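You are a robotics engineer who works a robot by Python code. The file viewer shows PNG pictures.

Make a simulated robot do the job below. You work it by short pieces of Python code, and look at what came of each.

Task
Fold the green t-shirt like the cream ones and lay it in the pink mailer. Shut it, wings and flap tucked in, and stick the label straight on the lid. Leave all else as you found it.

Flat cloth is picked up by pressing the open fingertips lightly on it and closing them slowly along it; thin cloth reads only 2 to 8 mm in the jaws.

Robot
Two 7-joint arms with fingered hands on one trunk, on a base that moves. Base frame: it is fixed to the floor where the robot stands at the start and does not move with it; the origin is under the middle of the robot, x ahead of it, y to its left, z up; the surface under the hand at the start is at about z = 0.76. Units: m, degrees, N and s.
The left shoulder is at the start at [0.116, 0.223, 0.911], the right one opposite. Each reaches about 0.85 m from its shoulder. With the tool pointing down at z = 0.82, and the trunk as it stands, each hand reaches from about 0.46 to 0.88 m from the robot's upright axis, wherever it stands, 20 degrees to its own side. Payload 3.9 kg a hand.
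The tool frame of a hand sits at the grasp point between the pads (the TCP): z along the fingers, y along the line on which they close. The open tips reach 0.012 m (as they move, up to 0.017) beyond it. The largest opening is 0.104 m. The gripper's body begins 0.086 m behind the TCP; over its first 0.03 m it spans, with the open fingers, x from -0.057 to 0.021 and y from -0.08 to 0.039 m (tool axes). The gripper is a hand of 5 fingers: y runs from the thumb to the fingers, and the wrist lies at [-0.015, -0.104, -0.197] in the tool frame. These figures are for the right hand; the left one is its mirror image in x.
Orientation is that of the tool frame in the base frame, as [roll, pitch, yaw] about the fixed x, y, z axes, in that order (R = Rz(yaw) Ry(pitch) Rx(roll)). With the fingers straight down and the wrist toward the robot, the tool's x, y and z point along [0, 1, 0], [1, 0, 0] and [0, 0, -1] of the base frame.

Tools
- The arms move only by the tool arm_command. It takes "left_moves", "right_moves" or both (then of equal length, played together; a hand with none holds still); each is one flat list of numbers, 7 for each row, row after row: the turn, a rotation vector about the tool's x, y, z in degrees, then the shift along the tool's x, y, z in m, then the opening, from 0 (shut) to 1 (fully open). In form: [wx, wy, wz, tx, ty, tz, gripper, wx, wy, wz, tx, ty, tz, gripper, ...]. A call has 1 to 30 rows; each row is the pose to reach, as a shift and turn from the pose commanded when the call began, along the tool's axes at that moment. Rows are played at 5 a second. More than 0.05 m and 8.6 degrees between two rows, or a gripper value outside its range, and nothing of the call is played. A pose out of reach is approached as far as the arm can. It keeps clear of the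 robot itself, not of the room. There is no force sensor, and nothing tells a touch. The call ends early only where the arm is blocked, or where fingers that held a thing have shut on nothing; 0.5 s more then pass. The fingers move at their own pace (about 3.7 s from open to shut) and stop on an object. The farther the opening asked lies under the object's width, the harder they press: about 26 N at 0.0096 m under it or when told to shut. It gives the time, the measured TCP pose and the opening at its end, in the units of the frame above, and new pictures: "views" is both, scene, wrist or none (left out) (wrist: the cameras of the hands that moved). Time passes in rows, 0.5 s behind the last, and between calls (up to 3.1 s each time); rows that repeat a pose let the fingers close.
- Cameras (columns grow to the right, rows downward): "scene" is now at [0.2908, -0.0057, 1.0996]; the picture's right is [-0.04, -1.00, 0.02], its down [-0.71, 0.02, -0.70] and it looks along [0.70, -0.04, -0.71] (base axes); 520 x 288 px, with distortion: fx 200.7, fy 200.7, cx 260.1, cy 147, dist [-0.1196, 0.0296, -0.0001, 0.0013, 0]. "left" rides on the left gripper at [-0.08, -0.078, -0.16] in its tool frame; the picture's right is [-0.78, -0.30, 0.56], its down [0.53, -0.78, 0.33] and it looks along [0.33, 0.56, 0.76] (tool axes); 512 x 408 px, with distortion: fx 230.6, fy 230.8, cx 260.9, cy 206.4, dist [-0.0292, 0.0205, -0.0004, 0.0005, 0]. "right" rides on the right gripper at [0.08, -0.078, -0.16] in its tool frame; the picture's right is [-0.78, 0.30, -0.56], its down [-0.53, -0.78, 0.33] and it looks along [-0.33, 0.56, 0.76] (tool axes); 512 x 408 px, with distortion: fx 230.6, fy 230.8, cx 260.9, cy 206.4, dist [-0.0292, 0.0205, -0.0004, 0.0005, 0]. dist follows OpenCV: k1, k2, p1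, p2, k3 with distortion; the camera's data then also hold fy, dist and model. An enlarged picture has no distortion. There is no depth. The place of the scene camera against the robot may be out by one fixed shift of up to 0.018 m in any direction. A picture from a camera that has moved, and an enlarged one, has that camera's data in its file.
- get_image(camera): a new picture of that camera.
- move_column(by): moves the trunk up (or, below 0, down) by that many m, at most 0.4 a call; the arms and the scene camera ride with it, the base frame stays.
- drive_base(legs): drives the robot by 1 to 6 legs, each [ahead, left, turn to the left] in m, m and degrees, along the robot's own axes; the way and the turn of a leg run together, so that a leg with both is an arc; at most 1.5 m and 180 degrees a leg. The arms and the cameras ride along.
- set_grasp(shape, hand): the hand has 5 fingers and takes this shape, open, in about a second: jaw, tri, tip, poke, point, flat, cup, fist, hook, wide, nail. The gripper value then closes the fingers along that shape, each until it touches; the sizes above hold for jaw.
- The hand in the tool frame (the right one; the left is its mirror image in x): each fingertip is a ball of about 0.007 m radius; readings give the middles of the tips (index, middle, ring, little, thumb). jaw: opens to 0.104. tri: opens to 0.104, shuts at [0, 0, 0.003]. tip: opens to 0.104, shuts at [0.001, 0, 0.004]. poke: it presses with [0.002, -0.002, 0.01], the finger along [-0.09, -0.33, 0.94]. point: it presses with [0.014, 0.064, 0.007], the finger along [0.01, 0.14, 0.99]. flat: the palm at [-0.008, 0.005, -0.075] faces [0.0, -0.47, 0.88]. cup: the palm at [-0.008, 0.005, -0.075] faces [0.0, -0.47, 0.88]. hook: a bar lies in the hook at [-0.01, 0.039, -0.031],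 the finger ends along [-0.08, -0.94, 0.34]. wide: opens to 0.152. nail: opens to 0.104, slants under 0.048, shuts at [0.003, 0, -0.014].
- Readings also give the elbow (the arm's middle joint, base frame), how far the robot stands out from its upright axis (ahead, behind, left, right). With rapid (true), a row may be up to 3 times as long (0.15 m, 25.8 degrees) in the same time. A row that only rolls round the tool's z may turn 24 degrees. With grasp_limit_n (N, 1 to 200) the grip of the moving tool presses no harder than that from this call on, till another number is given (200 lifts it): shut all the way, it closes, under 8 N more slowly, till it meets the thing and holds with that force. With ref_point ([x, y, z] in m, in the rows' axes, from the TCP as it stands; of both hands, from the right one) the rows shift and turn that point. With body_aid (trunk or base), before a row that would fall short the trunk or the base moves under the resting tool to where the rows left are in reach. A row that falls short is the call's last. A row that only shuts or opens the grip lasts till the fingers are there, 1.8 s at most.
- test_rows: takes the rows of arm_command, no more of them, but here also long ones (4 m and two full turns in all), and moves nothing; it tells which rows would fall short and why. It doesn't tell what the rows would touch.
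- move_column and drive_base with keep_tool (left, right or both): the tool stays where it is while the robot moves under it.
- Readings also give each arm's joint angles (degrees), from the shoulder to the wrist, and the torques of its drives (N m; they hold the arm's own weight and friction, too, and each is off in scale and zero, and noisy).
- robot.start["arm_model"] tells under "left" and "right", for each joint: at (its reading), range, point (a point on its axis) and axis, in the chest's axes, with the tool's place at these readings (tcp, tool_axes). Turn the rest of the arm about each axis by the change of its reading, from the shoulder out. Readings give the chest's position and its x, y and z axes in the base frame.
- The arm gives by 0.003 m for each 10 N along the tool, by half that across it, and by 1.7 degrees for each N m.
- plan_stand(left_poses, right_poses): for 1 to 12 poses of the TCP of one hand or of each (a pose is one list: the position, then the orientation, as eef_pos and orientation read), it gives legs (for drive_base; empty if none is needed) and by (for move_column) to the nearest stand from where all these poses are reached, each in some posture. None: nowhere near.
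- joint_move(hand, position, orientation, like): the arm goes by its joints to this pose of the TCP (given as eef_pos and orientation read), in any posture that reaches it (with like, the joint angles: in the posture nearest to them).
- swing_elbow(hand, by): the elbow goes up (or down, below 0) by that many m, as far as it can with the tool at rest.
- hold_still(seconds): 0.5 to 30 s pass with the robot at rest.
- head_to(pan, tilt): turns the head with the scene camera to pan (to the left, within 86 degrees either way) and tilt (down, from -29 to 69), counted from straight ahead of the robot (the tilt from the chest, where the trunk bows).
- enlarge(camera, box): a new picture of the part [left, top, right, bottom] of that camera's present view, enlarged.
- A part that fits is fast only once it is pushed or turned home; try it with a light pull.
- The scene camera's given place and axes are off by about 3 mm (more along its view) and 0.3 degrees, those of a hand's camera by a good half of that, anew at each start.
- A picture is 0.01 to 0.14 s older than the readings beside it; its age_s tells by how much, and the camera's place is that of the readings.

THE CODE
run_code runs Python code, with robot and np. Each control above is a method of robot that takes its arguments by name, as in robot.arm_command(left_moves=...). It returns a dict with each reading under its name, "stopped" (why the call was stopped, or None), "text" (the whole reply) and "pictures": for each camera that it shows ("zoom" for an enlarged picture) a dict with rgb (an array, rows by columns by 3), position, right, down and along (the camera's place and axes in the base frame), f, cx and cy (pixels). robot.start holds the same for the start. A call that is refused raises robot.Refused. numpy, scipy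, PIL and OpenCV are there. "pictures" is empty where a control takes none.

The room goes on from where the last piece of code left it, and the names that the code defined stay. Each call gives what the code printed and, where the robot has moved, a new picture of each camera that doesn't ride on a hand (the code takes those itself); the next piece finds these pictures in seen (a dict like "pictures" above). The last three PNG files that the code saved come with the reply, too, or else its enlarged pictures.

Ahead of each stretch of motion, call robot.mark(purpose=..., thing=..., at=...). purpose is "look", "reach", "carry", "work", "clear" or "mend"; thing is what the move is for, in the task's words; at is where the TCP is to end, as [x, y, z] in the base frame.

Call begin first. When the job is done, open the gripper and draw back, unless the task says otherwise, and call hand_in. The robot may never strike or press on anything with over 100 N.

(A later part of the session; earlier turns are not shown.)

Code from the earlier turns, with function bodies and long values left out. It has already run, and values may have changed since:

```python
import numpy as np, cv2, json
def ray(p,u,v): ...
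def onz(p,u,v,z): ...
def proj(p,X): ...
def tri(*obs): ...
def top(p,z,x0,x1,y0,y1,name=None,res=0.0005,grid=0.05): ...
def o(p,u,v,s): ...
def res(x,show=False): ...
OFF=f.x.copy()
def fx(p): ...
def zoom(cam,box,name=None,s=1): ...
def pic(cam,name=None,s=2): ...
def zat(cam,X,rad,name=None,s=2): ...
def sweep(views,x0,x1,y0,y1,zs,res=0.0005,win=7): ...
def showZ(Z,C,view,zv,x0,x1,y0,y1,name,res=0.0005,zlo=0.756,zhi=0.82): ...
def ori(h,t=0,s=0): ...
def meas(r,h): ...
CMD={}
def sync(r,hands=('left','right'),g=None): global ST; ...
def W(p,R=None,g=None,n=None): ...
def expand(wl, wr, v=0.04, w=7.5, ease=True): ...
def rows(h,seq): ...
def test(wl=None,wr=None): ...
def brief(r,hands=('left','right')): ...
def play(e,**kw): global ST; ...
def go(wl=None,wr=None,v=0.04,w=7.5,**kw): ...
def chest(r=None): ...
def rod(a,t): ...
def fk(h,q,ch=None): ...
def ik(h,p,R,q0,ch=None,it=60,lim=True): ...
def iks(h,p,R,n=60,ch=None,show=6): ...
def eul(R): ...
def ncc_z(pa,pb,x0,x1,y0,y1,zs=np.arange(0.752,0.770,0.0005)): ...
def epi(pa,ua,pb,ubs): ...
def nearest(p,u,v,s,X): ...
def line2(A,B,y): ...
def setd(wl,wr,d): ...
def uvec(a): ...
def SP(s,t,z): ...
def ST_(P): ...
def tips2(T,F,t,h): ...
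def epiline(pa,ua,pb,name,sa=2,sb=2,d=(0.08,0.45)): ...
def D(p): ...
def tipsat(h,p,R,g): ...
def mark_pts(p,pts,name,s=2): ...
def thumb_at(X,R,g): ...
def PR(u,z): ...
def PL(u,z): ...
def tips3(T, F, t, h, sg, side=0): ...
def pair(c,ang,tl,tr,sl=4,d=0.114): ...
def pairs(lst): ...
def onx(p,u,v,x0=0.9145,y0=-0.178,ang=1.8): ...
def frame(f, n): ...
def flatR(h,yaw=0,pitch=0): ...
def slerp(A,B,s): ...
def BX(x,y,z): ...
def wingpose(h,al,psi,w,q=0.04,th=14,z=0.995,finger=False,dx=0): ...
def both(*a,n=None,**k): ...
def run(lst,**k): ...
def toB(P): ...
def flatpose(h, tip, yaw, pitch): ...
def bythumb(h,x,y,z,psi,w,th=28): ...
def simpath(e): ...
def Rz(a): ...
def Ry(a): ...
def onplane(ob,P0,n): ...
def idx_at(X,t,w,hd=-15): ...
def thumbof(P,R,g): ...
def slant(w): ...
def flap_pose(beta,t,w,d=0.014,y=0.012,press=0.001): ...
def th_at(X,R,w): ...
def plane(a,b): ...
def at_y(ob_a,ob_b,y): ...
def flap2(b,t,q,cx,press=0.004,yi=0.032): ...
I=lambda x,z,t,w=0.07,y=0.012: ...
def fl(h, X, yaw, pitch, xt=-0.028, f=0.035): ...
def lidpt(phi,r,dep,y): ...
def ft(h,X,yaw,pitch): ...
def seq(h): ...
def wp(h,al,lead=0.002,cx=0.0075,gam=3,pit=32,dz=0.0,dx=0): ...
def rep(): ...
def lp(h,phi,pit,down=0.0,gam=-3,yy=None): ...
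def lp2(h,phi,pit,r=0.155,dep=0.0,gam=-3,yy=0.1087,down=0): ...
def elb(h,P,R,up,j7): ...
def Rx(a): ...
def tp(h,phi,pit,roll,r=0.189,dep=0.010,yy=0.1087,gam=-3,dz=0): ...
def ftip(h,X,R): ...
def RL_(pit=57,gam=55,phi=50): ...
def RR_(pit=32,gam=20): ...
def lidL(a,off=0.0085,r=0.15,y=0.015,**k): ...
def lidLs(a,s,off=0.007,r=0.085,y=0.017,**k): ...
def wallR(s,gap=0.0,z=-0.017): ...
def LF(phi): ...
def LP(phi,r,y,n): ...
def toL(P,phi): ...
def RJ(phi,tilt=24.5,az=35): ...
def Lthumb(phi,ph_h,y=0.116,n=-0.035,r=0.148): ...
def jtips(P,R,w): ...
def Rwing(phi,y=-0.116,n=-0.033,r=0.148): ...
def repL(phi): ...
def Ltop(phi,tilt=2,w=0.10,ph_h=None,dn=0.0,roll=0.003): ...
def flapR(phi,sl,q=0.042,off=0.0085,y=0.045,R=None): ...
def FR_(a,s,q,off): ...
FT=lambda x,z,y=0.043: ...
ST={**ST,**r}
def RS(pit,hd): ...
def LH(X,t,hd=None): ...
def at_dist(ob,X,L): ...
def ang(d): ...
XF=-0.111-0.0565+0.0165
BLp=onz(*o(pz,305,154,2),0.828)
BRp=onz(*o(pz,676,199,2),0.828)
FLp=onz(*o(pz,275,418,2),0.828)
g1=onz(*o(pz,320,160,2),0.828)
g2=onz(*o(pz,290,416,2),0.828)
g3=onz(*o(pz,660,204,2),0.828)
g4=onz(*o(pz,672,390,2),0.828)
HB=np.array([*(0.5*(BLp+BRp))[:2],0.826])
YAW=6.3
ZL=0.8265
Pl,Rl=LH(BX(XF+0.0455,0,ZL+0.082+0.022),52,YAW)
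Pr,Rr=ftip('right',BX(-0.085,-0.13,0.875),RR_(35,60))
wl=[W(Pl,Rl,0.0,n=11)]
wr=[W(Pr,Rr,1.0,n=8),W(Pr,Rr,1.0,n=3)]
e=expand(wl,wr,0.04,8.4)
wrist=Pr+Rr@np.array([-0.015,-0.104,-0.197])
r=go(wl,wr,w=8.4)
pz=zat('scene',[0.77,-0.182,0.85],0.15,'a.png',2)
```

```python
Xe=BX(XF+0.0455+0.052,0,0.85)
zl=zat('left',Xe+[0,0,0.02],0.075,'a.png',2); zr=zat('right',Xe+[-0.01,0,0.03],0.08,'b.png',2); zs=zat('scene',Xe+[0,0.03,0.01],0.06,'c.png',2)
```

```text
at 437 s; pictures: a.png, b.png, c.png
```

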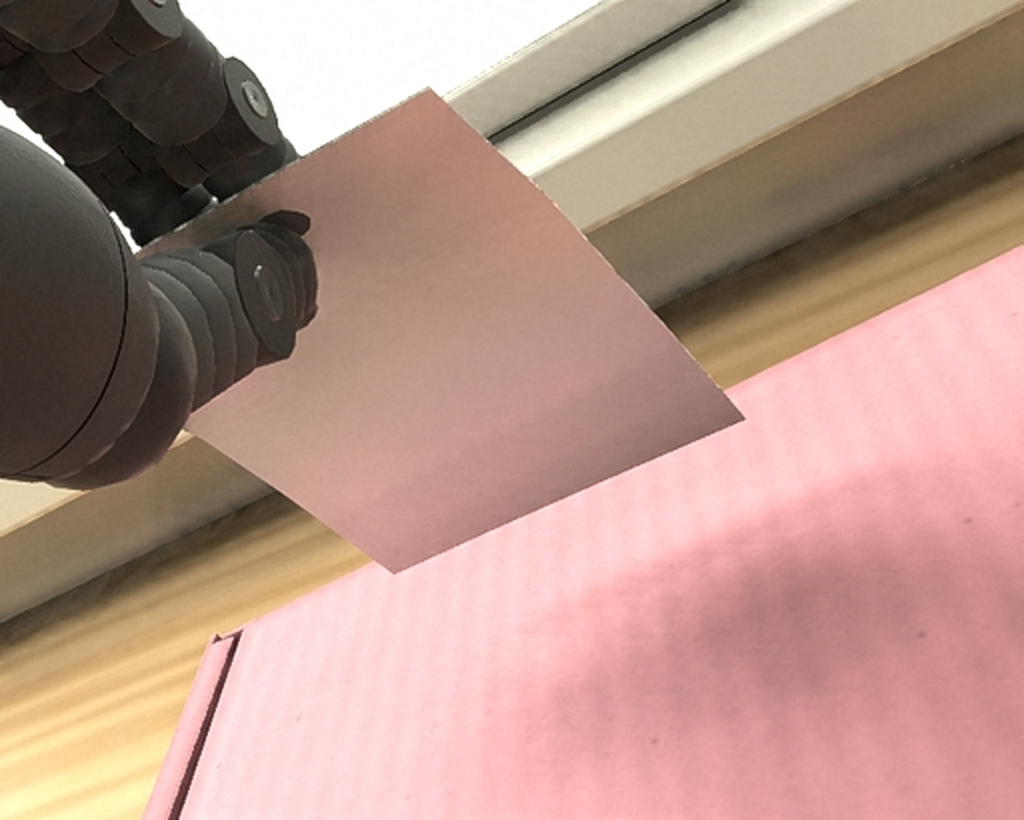

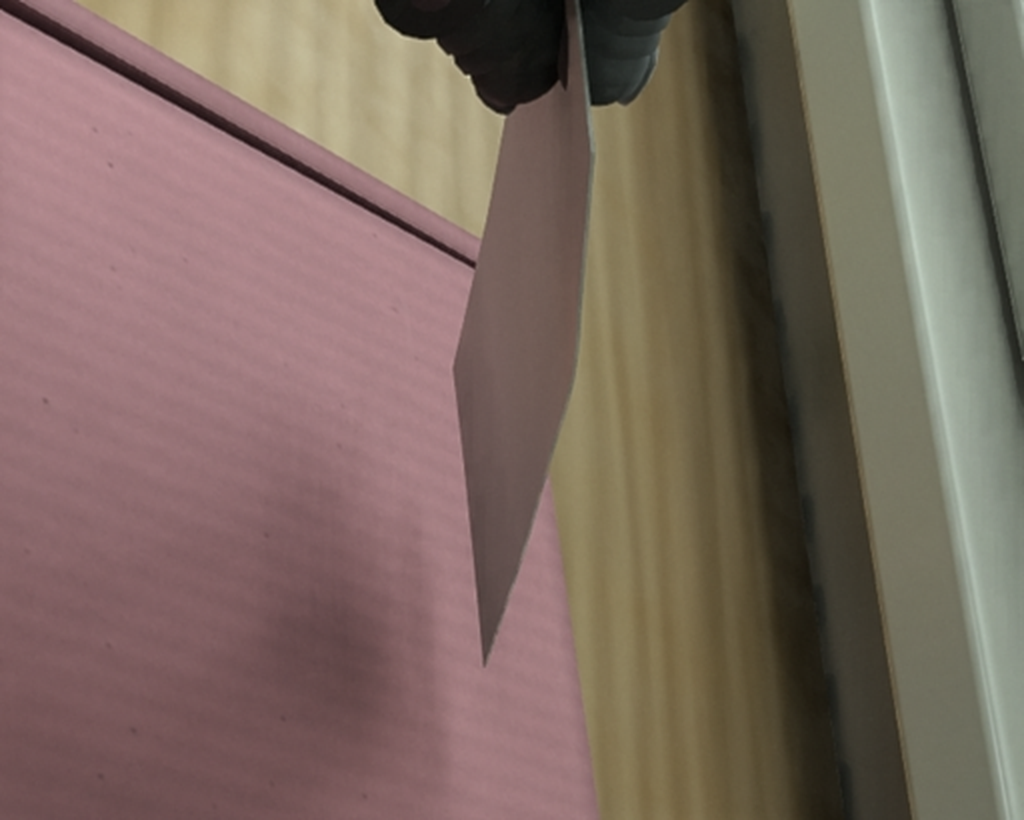

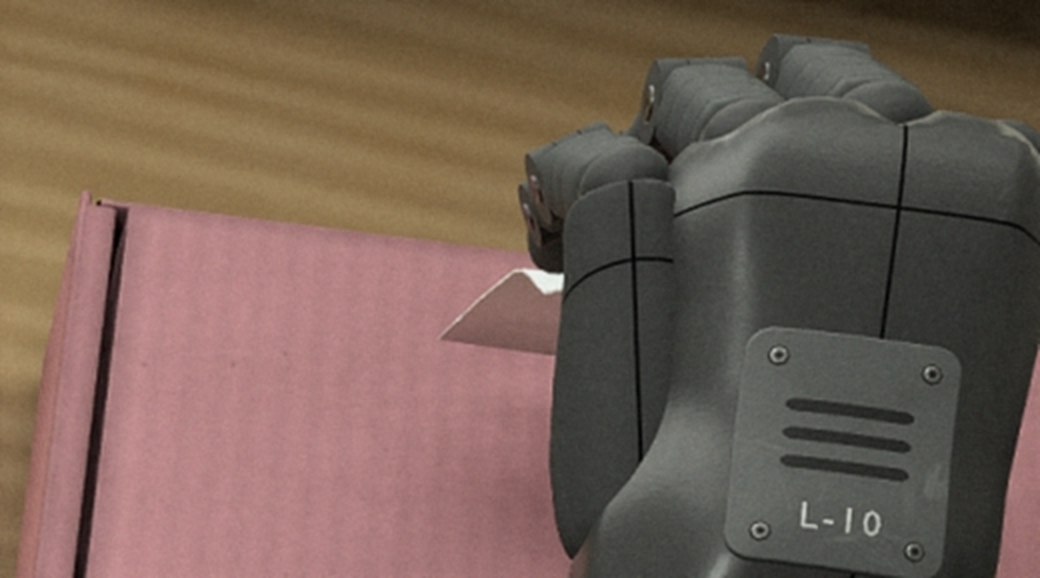

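```python
A,ea=tri(o(zl,395,573,2),o(zr,454,369,2),o(zs,440,339,2))
A2,ea2=tri(o(zl,395,573,2),o(zr,454,369,2))
B,eb=tri(o(zl,745,419,2),o(zr,484,667,2))
print(A,ea,toB(A));print(A2,ea2,toB(A2));print(B,eb,toB(B)); print('len',np.linalg.norm(A2-B),'yaw',ang(A2-B)-90,'dz',(A2-B)[2])
# scene: edge direction at const z
a=onz(*o(zs,440,339,2),A[2]); b=onz(*o(zs,555,353,2),A[2]); print('scene edge yaw',ang(a-b)-90)
a=onz(*o(zs,128,206,2),0.8275); b=onz(*o(zs,520,251,2),0.8275); print('scene lid back edge yaw',ang(a-b)-90)
# left cam: lid back edge and the label edge
a=onz(*o(zl,243,629,2),0.8275); b=onz(*o(zl,1023,246,2),0.8275); print('left lid back yaw',ang(a-b)-90,toB(a),toB(b))
a=onz(*o(zl,395,573,2),A[2]); b=onz(*o(zl,745,419,2),A[2]); print('left label yaw',ang(a-b)-90,np.linalg.norm(a-b))
# right edge hinges
for (ul,vl),(ur,vr) in (((532,180),(593,153)),((637,298),(574,390))):
    X,e=tri(o(zl,ul,vl,2),o(zr,ur,vr,2)); print(toB(X),e)
Pm,Rm=meas(ST,'left'); print('pinch',toB(Pm+Rm@[0,0,0.003]))
```

```text
[ 0.8279 -0.1338  0.8487] [0.0006, 0.003, 0.0029] [-0.0497  0.041   0.0227]
[ 0.8328 -0.1295  0.8468] [0.0009, 0.0009] [-0.0443  0.0447  0.0208]
[ 0.8403 -0.2067  0.8447] [0.0005, 0.0005] [-0.0453 -0.0328  0.0187]
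len 0.07752413949746377 yaw 5.55155131826514 dz 0.002049660538078313
scene edge yaw 6.884987432774551
scene lid back edge yaw 7.217822411023519
left lid back yaw 6.945517645634041 [-0.0013  0.1105  0.0015] [ 0.001  -0.091   0.0015]
left label yaw 3.138192862082505 0.07643059230521279
[-0.1121 -0.038   0.1049] [0.0096, 0.0096]
[-0.0829 -0.0345  0.0725] [0.0095, 0.0095]
pinch [-0.1072  0.0004  0.1053]
at 437 s; pictures: none, as the robot has not moved
```

```python
arc=[(0.0925,0.0455),(0.082,0.0445),(0.071,0.031),(0.060,0.021),(0.050,0.015),(0.040,0.0105),(0.031,0.007),(0.024,0.0045),(0.019,0.003)]
wl=[W(*LH(BX(XF+dx,-0.001,ZL+h),53,YAW+0.2),0.0,n=1) for h,dx in arc]
Pr1,Rr1=ftip('right',BX(-0.07,-0.11,0.872),RR_(35,64))
Pr2,Rr2=ftip('right',BX(-0.066,-0.03,0.858),RR_(35,70))
wr=[W(Pr1,Rr1,1.0,n=4),W(Pr2,Rr2,1.0,n=5)]
test(wl,wr)
robot.mark(purpose='carry',thing='label',at=[float(v) for v in wl[-1][0]])
r=go(wl,wr,w=8.4)
pl=zat('left',BX(-0.11,0,0.835),0.09,'a.png',2); pr=zat('right',BX(-0.11,0,0.835),0.10,'b.png',2); pz=zat('scene',BX(-0.11,0,0.835),0.13,'c.png',2)
```

```text
every row is in reach
left fingertips at the last pose, as now bent (base frame): [[0.738, -0.192, 0.851], [0.737, -0.176, 0.851], [0.73, -0.159, 0.853], [0.719, -0.145, 0.859], [0.729, -0.187, 0.843]]
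right fingertips at the last pose, as now bent (base frame): [[0.793, -0.21, 0.866], [0.817, -0.207, 0.86], [0.836, -0.219, 0.864], [0.854, -0.245, 0.881], [0.757, -0.239, 0.893]]
left pos [ 0.7308 -0.1856  0.8484] err mm [-1.6  1.   1.1] ang err 0.1 w 0.0 q [27.6, 0.1, -68.5, 76.7, -66.0, -79.6, 93.0] elbow [0.414, 0.092, 0.918] tq [9.17, -5.91, 3.33, 6.56, -1.04, 0.1, 0.05]
right pos [ 0.7813 -0.3083  0.8531] err mm [-2.3  0.3  1.2] ang err 0.1 w 0.0959 q [79.7, 21.1, -97.0, 45.3, 119.5, -61.7, -70.8] elbow [0.49, -0.452, 1.143] tq [20.45, 0.42, 5.27, -0.17, 0.58, 0.32, 0.09]
t 440.5 stopped None chest [0.1954, -0.085, 1.2077]
at 441 s; pictures: scene, a.png, b.png, c.png
```

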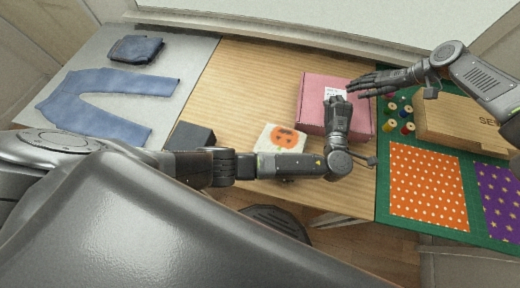

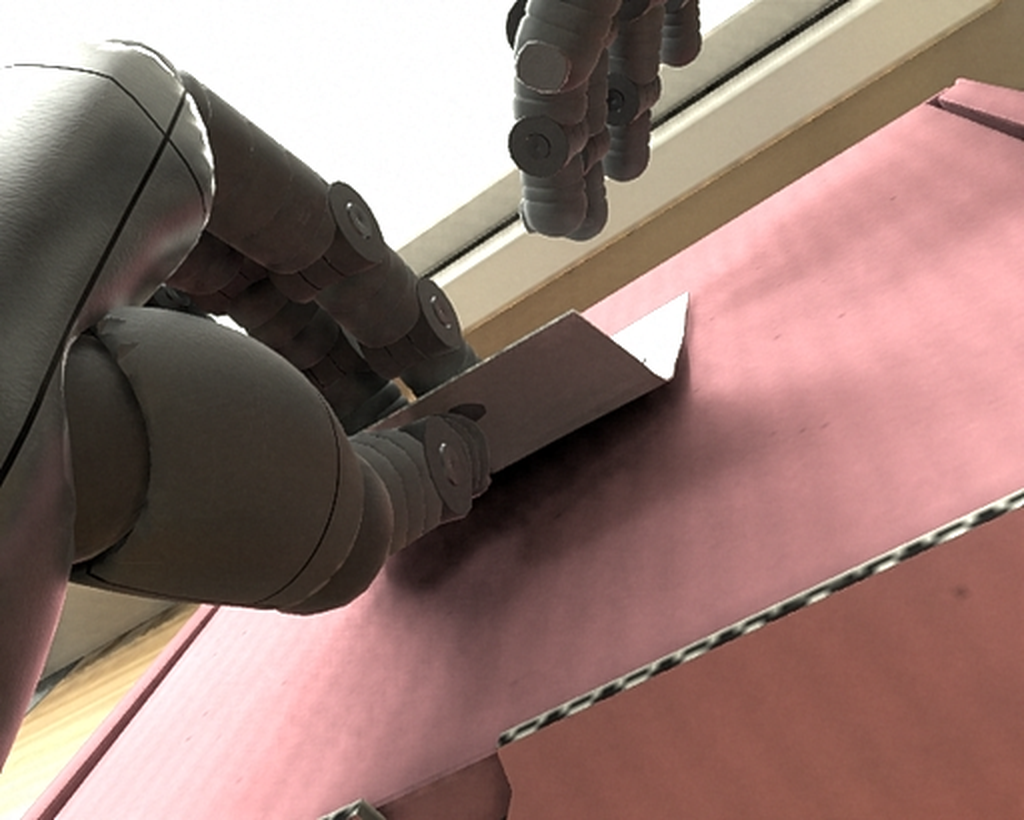

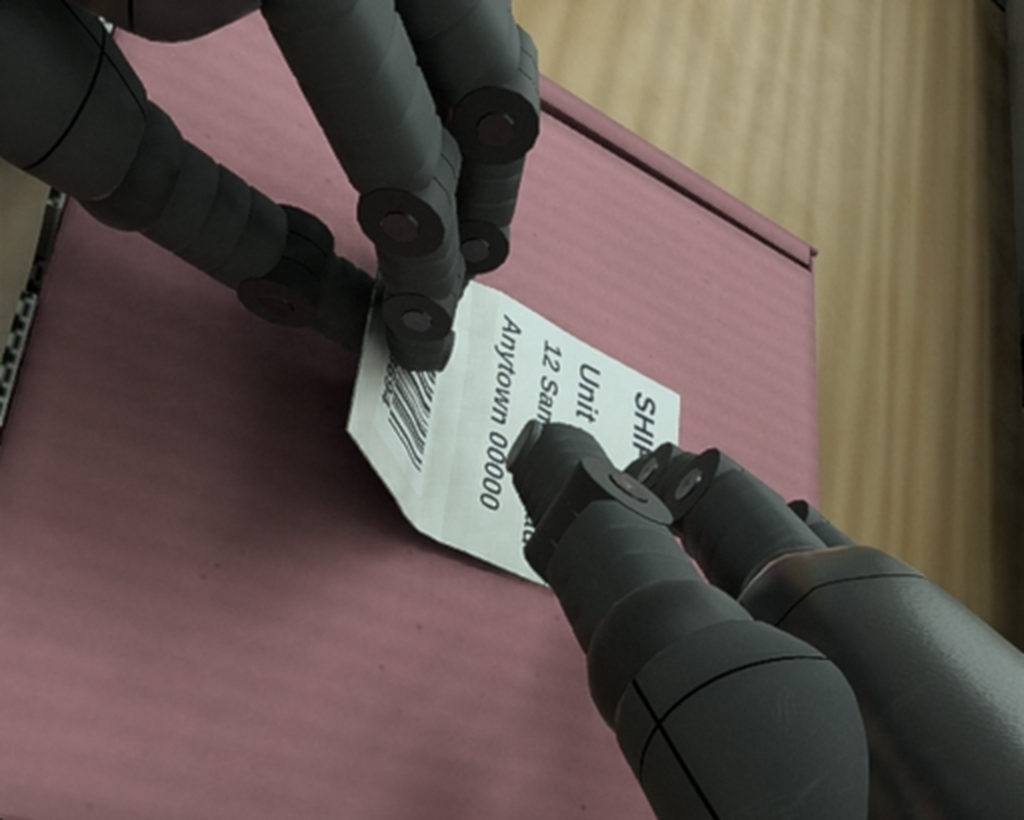

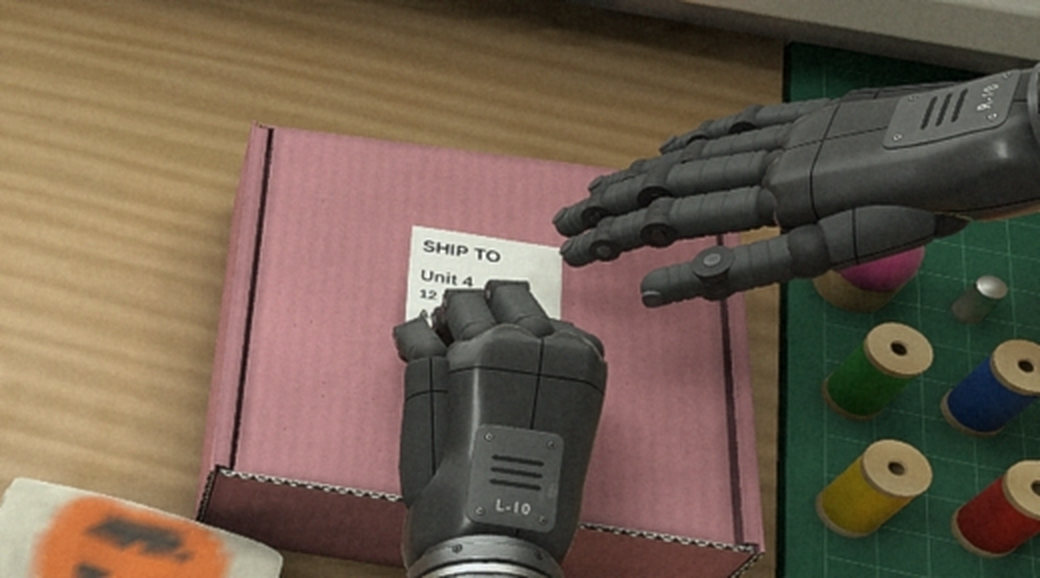

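```python
z=0.8275
a=onz(*o(pz,413,226,2),z); b=onz(*o(pz,560,249,2),z); c=onz(*o(pz,406,322,2),z+0.002)
print('label far edge',ang(a-b)-90,toB(a),toB(b),np.linalg.norm(a-b),'left edge',ang(a-c))
a=onz(*o(pz,275,129,2),z); b=onz(*o(pz,600,165,2),z); print('lid back',ang(a-b)-90,toB(a),toB(b))
a=onz(*o(pz,271,129,2),z); b=onz(*o(pz,233,468,2),z); print('lid left',ang(a-b),toB(a),toB(b))
a=onz(*o(pz,222,469,2),z-0.002); b=onz(*o(pz,748,548,2),z-0.002); print('lid front',ang(a-b)-90,toB(a),toB(b))
# right cam
a=onz(*o(pr,679,393,2),z); b=onz(*o(pr,503,291,2),z+0.003); print('R: label left edge',ang(a-b),toB(a),toB(b))
a=onz(*o(pr,812,266,2),z); b=onz(*o(pr,542,105,2),z); print('R: lid left edge',ang(a-b),toB(a),toB(b))
pz2=zat('scene',BX(-0.08,0,0.83),0.055,'a.png',2)
```

```text
label far edge 4.470166033600606 [-0.058   0.0378  0.0015] [-0.0603 -0.0366  0.0015] 0.07436841077936705 left edge 5.173218418519851
lid back 7.558896277012224 [-0.0031  0.1135  0.0015] [ 0.0007 -0.0574  0.0015]
lid left 6.552238974334985 [-0.0034  0.1156  0.0015] [-0.2202  0.1146  0.0015]
lid front 6.214670968858215 [-0.2203  0.1195 -0.0005] [-0.2207 -0.1213 -0.0005]
R: label left edge 4.666278027399987 [-0.0512  0.0368  0.0015] [-0.1133  0.0385  0.0045]
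R: lid left edge 7.476241011691018 [0.0061 0.1148 0.0015] [-0.1046  0.1126  0.0015]
at 441 s; pictures: a.png
```

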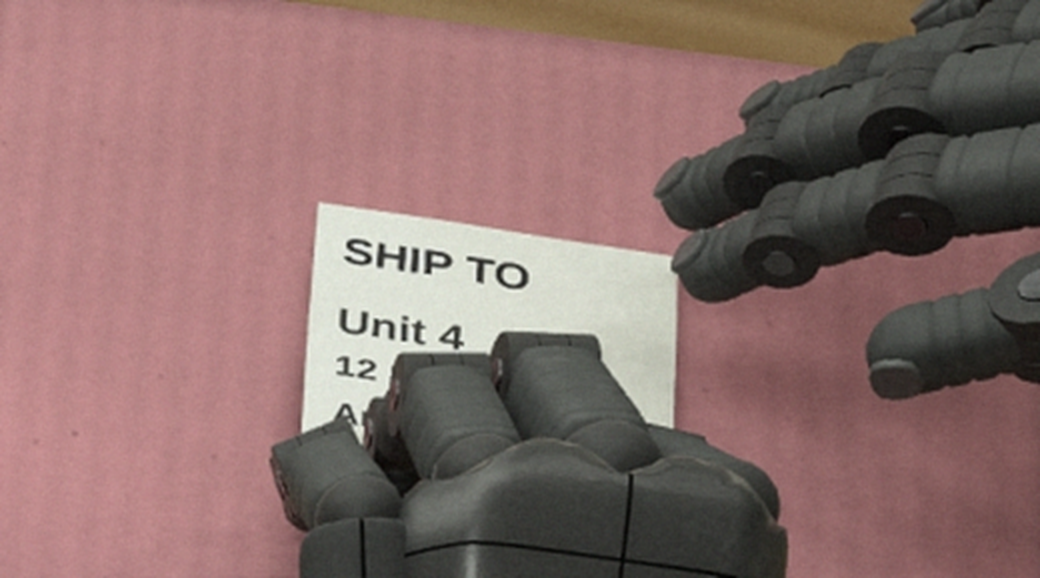

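```python
Pl2,Rl2=LH(BX(XF+0.003,-0.004,ZL+0.0185),53,YAW+2.6)
Pr3,Rr3=ftip('right',BX(-0.064,-0.008,0.8275+0.007+0.006),RR_(35,72))
robot.mark(purpose='carry',thing='label',at=[float(v) for v in Pl2])
r=go([W(Pl2,Rl2,0.0,n=2)],[W(Pr3,Rr3,1.0,n=2)],w=8.4)
pz=zat('scene',BX(-0.11,0,0.835),0.13,'c.png',2); pl=zat('left',BX(-0.09,0,0.835),0.07,'a.png',2); pr=zat('right',BX(-0.11,0,0.835),0.10,'b.png',2)
```

```text
left pos [ 0.7305 -0.1889  0.8479] err mm [-2.2  0.7  1.1] ang err 0.3 w 0.0 q [28.9, -1.7, -69.8, 74.1, -65.0, -82.7, 93.7] elbow [0.418, 0.08, 0.922] tq [10.0, -5.34, 3.59, 5.72, -1.02, 0.15, 0.14]
right pos [ 0.7852 -0.2878  0.8357] err mm [-1.5 -0.1  1.3] ang err 0.1 w 0.0959 q [77.6, 16.6, -96.2, 39.8, 119.5, -62.3, -74.1] elbow [0.498, -0.428, 1.131] tq [19.95, 0.19, 5.22, -0.3, 0.66, 0.2, 0.07]
t 441.4 stopped None chest [0.1955, -0.0849, 1.2079]
at 441 s; pictures: scene, c.png, a.png, b.png
```

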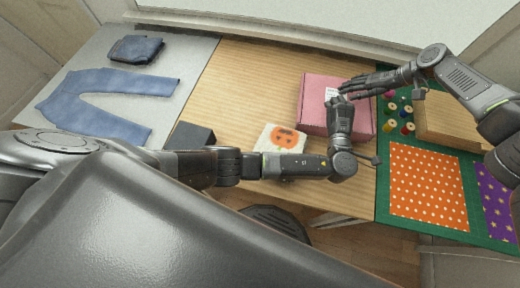

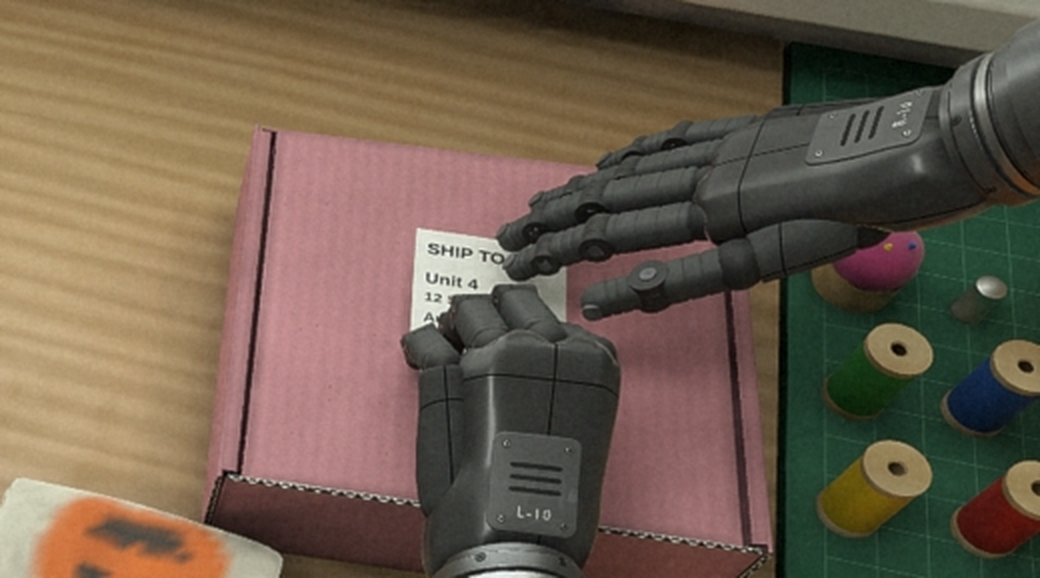

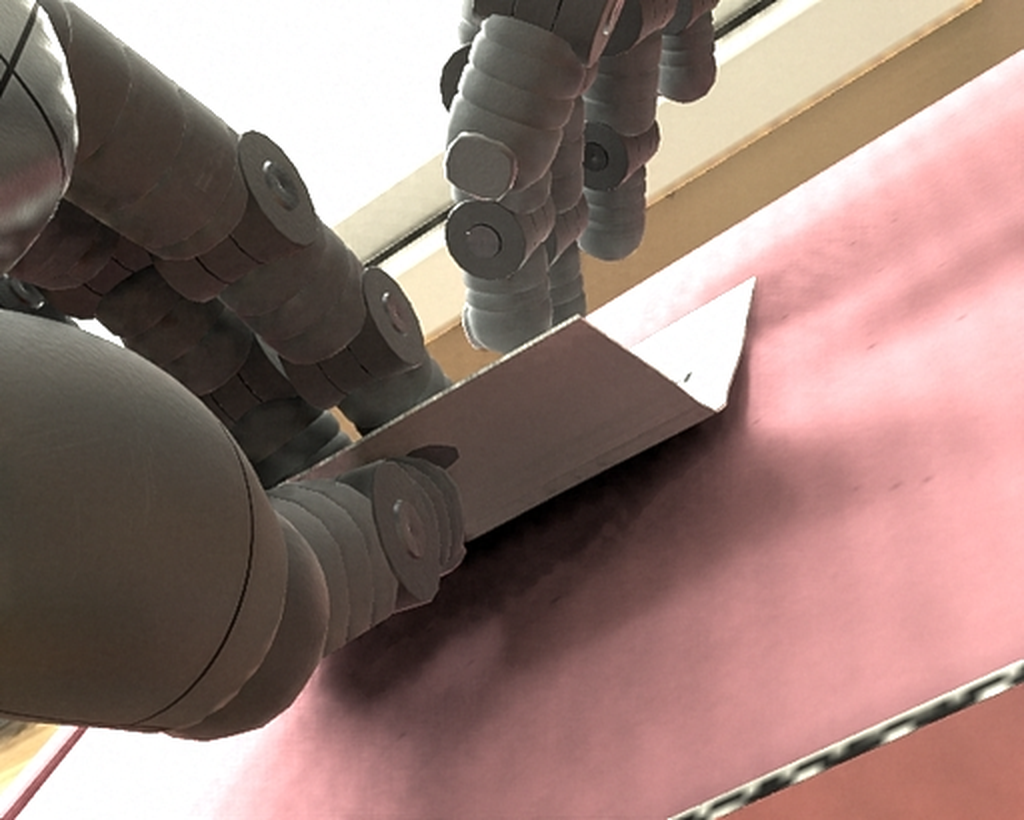

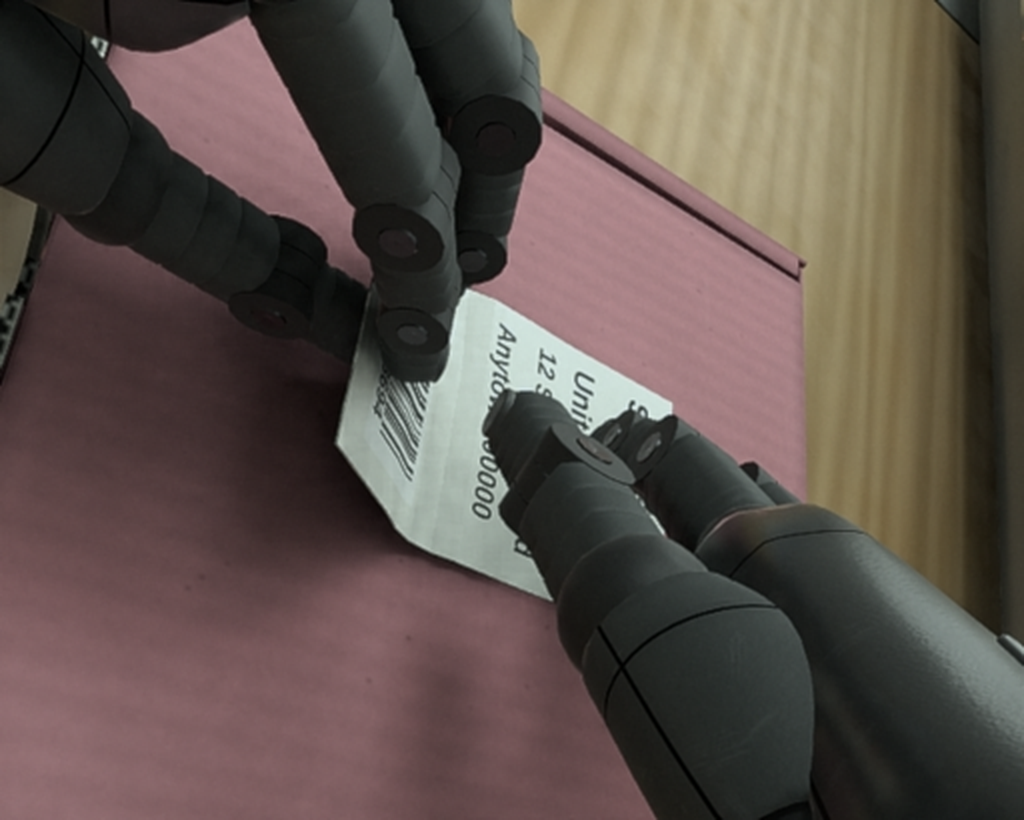

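```python
Pr4,Rr4=ftip('right',BX(-0.074,-0.006,0.8275+0.007-0.005),RR_(35,72))
robot.mark(purpose='work',thing='label',at=[float(v) for v in Pr4])
Pr35,_=ftip('right',BX(-0.074,-0.006,0.8275+0.007+0.002),RR_(35,72))
r=go(None,[W(Pr35,Rr4,1.0,n=1),W(Pr4,Rr4,1.0,n=2)],w=8.4)
print(ST['right_fingertips'])
zt=Rl2[:,2]
Pend=Pl2-zt*0.06+[0,0,0.008]
robot.mark(purpose='clear',thing='label',at=[float(v) for v in Pend])
r=go([W(Pl2+[0,0,0.002],Rl2,0.08,n=2),W(Pl2-zt*0.006+[0,0,0.003],Rl2,0.17,n=2),W(Pl2-zt*0.025+[0,0,0.004],Rl2,0.25,n=2),W(Pend,Rl2,0.35,n=2)],None,w=8.4)
pz=zat('scene',BX(-0.11,0,0.835),0.13,'c.png',2); pl=zat('left',BX(-0.11,0,0.835),0.08,'a.png',2); pr=zat('right',BX(-0.11,0,0.835),0.10,'b.png',2)
```

```text
right pos [ 0.7747 -0.2867  0.8245] err mm [-1.9  0.1  1.1] ang err 0.3 w 0.0959 q [76.5, 18.5, -96.4, 43.9, 118.4, -60.1, -72.5] elbow [0.492, -0.438, 1.126] tq [20.0, 1.06, 4.87, 0.54, 0.56, 0.31, 0.13]
t 442.5 stopped None chest [0.1953, -0.0851, 1.2079]
[[0.0115, 0.0955, -0.0252], [-0.0103, 0.107, -0.0203], [-0.0317, 0.0984, -0.0232], [-0.0559, 0.075, -0.0376], [0.0406, 0.0565, -0.0468]]
left pos [ 0.6829 -0.1965  0.8914] err mm [-2.5  0.6  0.5] ang err 0.3 w 0.0396 q [27.2, -1.2, -72.6, 86.8, -65.3, -90.3, 84.4] elbow [0.409, 0.084, 0.917] tq [8.58, -6.47, 3.61, 5.91, -1.2, 0.16, 0.14]
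t 444.7 stopped None chest [0.195, -0.0851, 1.2079]
at 445 s; pictures: scene, c.png, a.png, b.png
```

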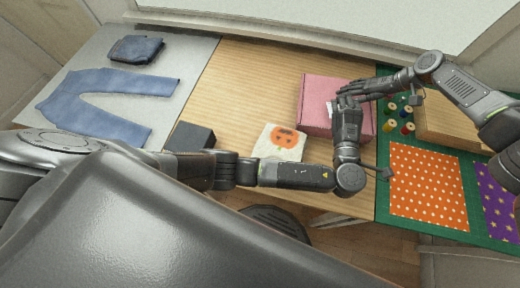

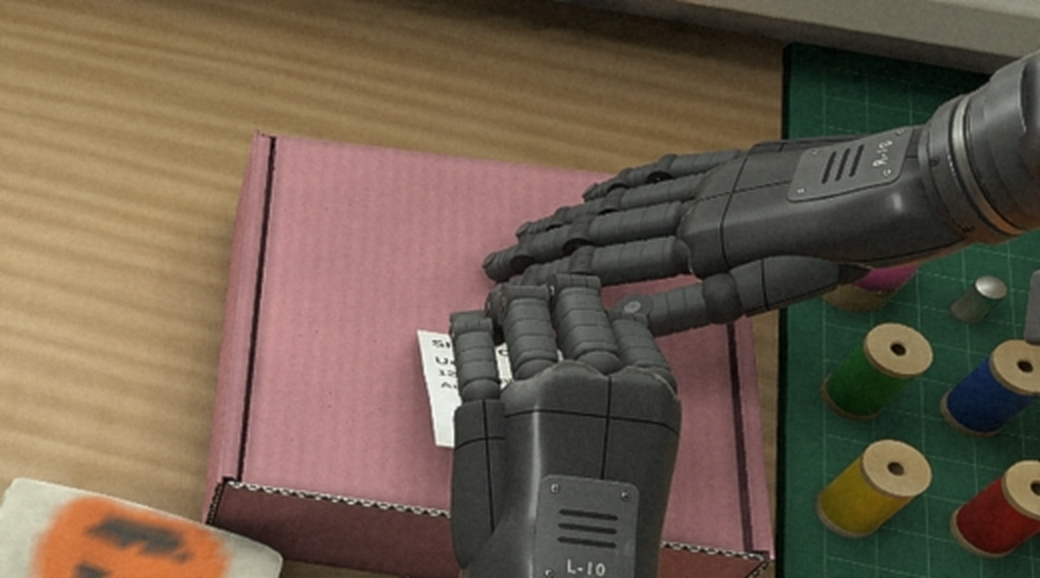

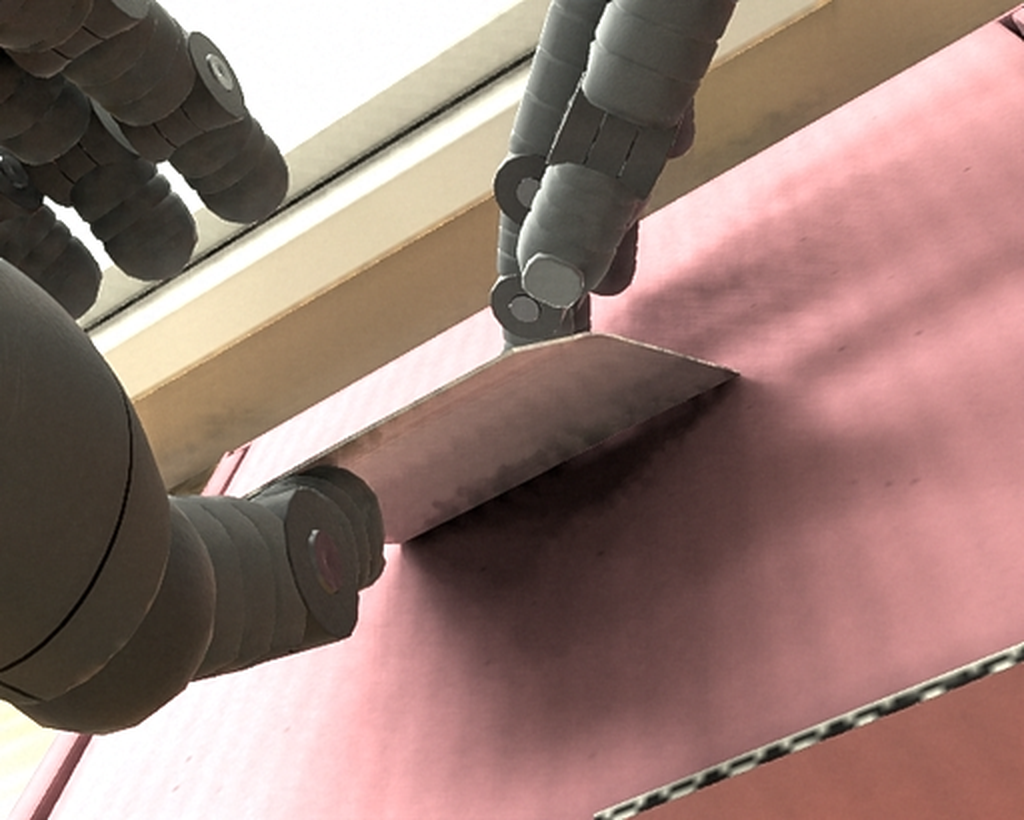

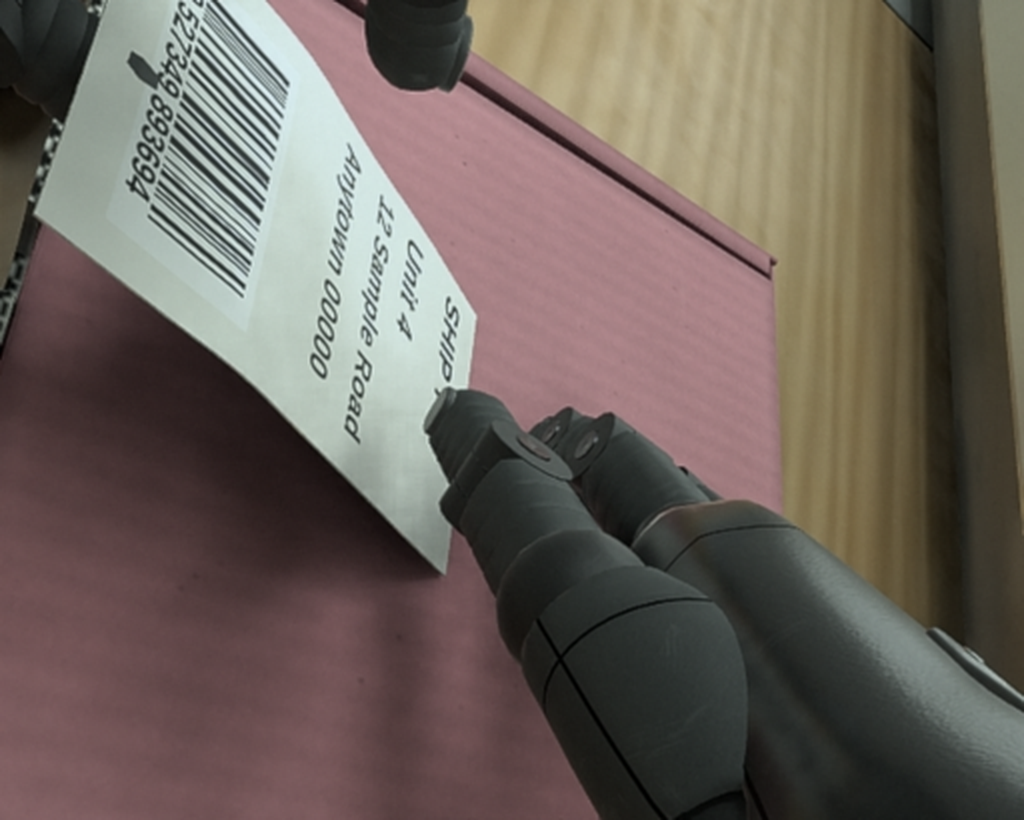

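```python
print(ST['left_fingertips'],ST['right_fingertips'],ST['right_joint torques'])
Pm,Rm=meas(ST,'left'); th=Pm+Rm@np.array(ST['left_fingertips'][4]); print('thumb',toB(th))
Pq,Rq=meas(ST,'right'); print('right tips',[list(toB(Pq+Rq@np.array(t))) for t in ST['right_fingertips']])
A,e=tri(o(pl,402,544,2),o(pr,476,314,2)); print('far L',toB(A),e)
B,e=tri(o(pl,741,374,2),o(pr,445,574,2)); print('far R',toB(B),e,ang(A-B)-90,np.linalg.norm(A-B))
C,e=tri(o(pl,508,350,2),o(pr,35,215,2)); print('near R?',toB(C),e)
C,e=tri(o(pl,597,333,2),o(pr,35,215,2)); print('near R?',toB(C),e)
print('scene far L',toB(onz(*o(pz,418,330,2),0.828)))
for uv in ((258,131),(223,479),(768,554)): print(toB(onz(*o(pz,*uv,2),0.828)))
p1=pic('left','a.png',2); p2=pic('right','b.png',2)
```

```text
[[-0.0062, 0.0246, 0.0038], [0.0114, 0.0266, 0.004], [0.026, 0.0265, 0.0001], [0.0428, 0.0283, -0.0114], [-0.0006, -0.0306, 0.0036]] [[0.0115, 0.0955, -0.0252], [-0.0104, 0.1062, -0.0199], [-0.0317, 0.0984, -0.0232], [-0.0559, 0.075, -0.0376], [0.0406, 0.0565, -0.0468]] [19.95, 0.35, 5.2, -0.14, 0.61, 0.31, 0.1]
thumb [-0.2163 -0.0067  0.0388]
right tips [[np.float64(-0.1001), np.float64(-0.0088), np.float64(0.0124)], [np.float64(-0.0762), np.float64(-0.0061), np.float64(0.0057)], [np.float64(-0.0582), np.float64(-0.0196), np.float64(0.0099)], [np.float64(-0.0418), np.float64(-0.0476), np.float64(0.0269)], [np.float64(-0.1389), np.float64(-0.0342), np.float64(0.0385)]]
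far L [-0.1162  0.0343 -0.0027] [0.0006, 0.0006]
far R [-0.1174 -0.0427 -0.0025] [0.0, 0.0] 5.463714245846788 0.07705282926920556
near R? [-0.2189 -0.0421  0.0527] [0.0002, 0.0002]
near R? [-0.2187 -0.0482  0.0526] [0.0046, 0.0046]
scene far L [-0.1245  0.0324  0.002 ]
[-0.0063  0.1222  0.002 ]
[-0.2272  0.1186  0.002 ]
[-0.2238 -0.1289  0.002 ]
at 445 s; pictures: a.png, b.png
```

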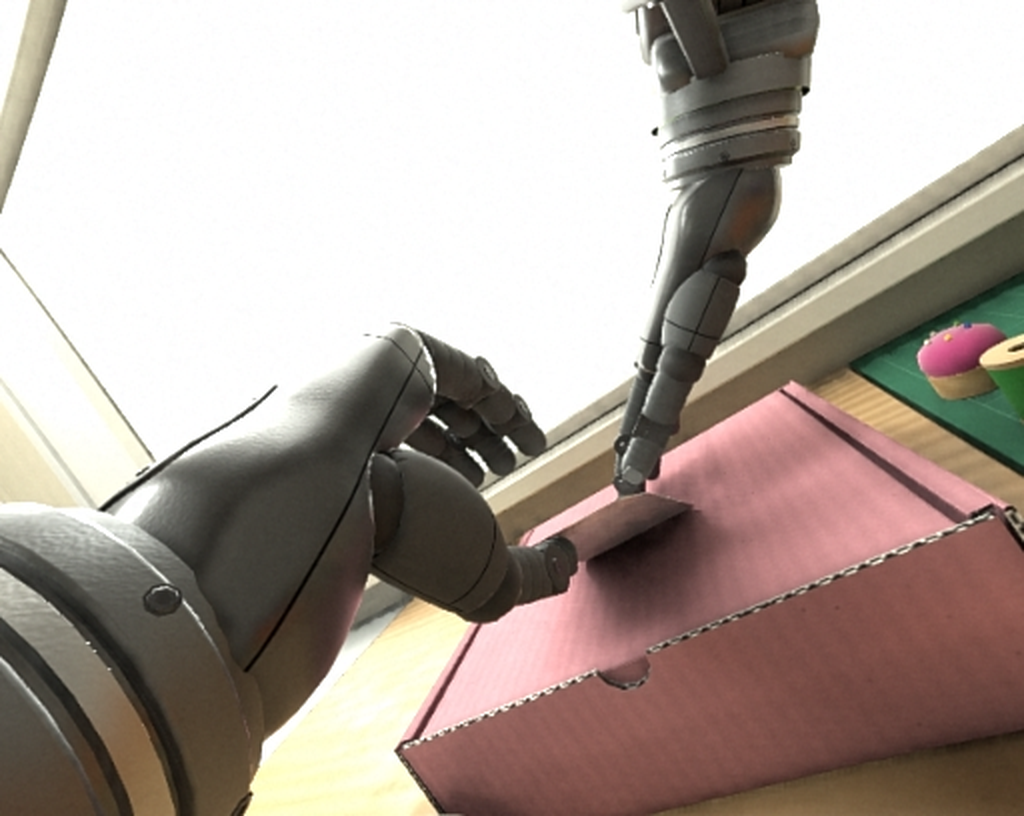

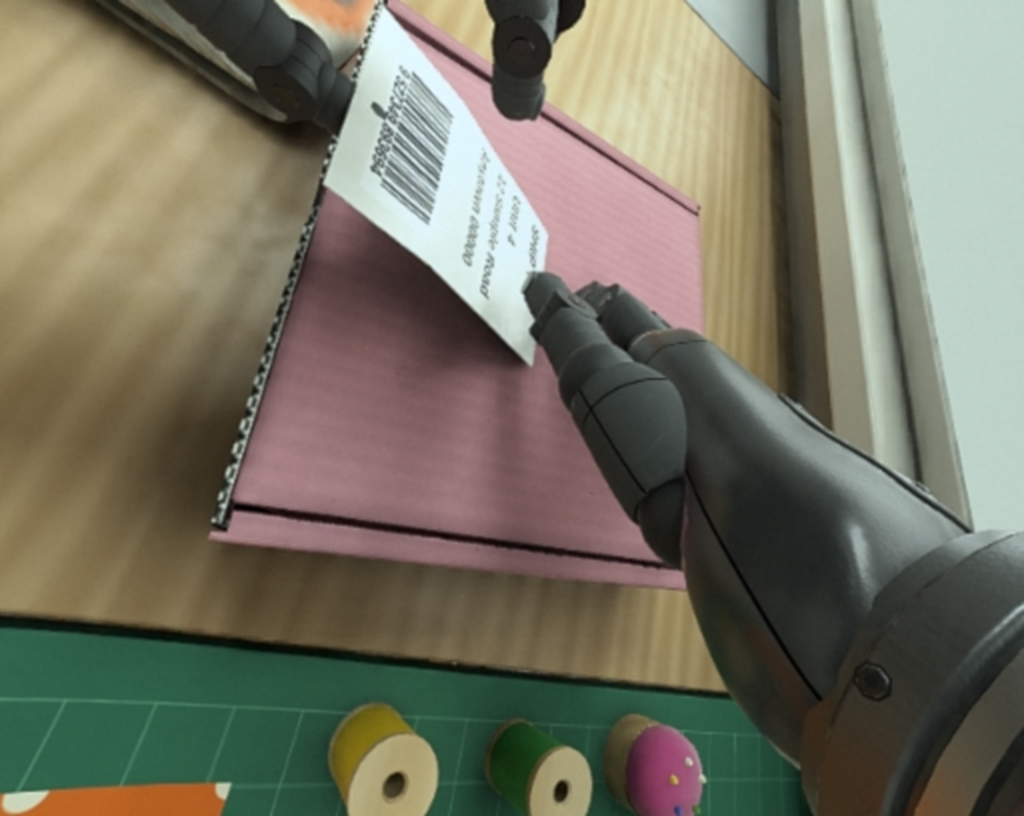

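```python
tt=np.array(ST['left_fingertips'][4])
def TH(x,y,z,t,hd):
    R=ori(hd,t,0); return BX(x,y,0.826+z)-R@tt+np.array([0.002,-0.0007,-0.0008]),R
hd1=YAW+2.6+1.8
pts=[(-0.207,-0.007,0.060,53,hd1-1.2),(-0.182,-0.007,0.080,52,hd1-0.6),(-0.150,-0.008,0.084,51,hd1),(-0.132,-0.008,0.078,50,hd1),(-0.132,-0.008,0.066,50,hd1),(-0.147,-0.008,0.054,50,hd1),(-0.158,-0.0085,0.040,50,hd1),(-0.163,-0.009,0.027,50,hd1),(-0.165,-0.009,0.017,50,hd1)]
wl=[W(*TH(*p),0.35,n=1) for p in pts]
Pa,Ra=ftip('right',BX(-0.072,-0.02,0.85),RR_(35,72))
Pb,Rb=ftip('right',BX(-0.072,-0.075,0.865),RR_(35,72))
Pc,Rc=ftip('right',BX(-0.076,-0.045,0.856),RR_(35,72))
wr=[W(Pa,Ra,1.0,n=1),W(Pb,Rb,1.0,n=3),W(Pb,Rb,1.0,n=3),W(Pc,Rc,1.0,n=2)]
test(wl,wr)
robot.mark(purpose='mend',thing='label',at=[float(v) for v in wl[-1][0]])
r=go(wl,wr,w=8.4)
pz=zat('scene',BX(-0.11,0,0.835),0.13,'c.png',2); pl=zat('left',BX(-0.11,0,0.835),0.08,'a.png',2); pr=zat('right',BX(-0.11,0,0.835),0.10,'b.png',2)
```

```text
every row is in reach
left fingertips at the last pose, as now bent (base frame): [[0.755, -0.195, 0.885], [0.753, -0.179, 0.886], [0.747, -0.163, 0.889], [0.736, -0.149, 0.898], [0.721, -0.196, 0.847]]
right fingertips at the last pose, as now bent (base frame): [[0.785, -0.227, 0.864], [0.81, -0.223, 0.858], [0.829, -0.235, 0.862], [0.847, -0.26, 0.879], [0.75, -0.257, 0.891]]
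left pos [ 0.7352 -0.1921  0.8681] err mm [-2.1  1.   0.1] ang err 0.3 w 0.0361 q [35.6, -1.4, -74.8, 76.7, -54.2, -89.8, 91.4] elbow [0.449, 0.077, 0.941] tq [10.9, -4.9, 4.56, 5.77, -1.06, 0.06, 0.03]
right pos [ 0.7768 -0.3251  0.8513] err mm [-2.1  0.7  1.4] ang err 0.2 w 0.0959 q [79.1, 22.2, -96.2, 44.1, 120.2, -63.9, -75.0] elbow [0.487, -0.458, 1.142] tq [20.18, 1.55, 4.92, -0.04, 0.53, 0.32, 0.17]
t 448.5 stopped None chest [0.1954, -0.0853, 1.2081]
Traceback (most recent call last):
  File "code251", line 14, in <module>
    pz=zat('scene',BX(-0.11,0,0.835),0.13,'c.png',2); pl=zat('left',BX(-0.11,0,0.835),0.08,'a.png',2); pr=zat('right',BX(-0.11,0,0.835),0.10,'b.png',2)
  File "code12", line 18, in zat
    p=pic(cam); X=np.array(X,float); uv=proj(p,X)[0]; d=(X-p['position'])@p['along']; h=rad*p['f']/d
  File "code12", line 14, in pic
    if cam=='scene': fx(p)
                     ~~^^^
  File "code12", line 5, in fx
    p['position']=np.array(p['position'])+Rc(p)@OFF; p['fixed']=True; return p
                                          ~~^^^
TypeError: 'numpy.ndarray' object is not callable
at 449 s; pictures: scene
```

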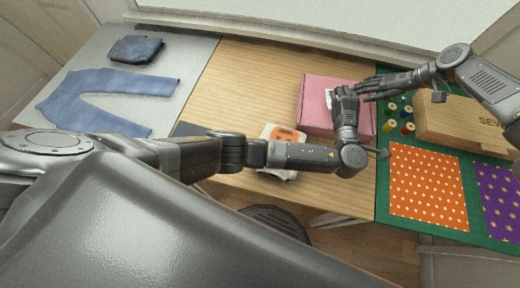

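```python
print(OFF)
def Rc(p): return np.column_stack([p['right'],p['down'],p['along']])
pz=zat('scene',BX(-0.11,0,0.835),0.13,'c.png',2); pl=zat('left',BX(-0.11,0,0.835),0.08,'a.png',2); pr=zat('right',BX(-0.11,0,0.835),0.10,'b.png',2)
```

```text
[-0.0043 -0.0023  0.0148]
at 449 s; pictures: c.png, a.png, b.png
```

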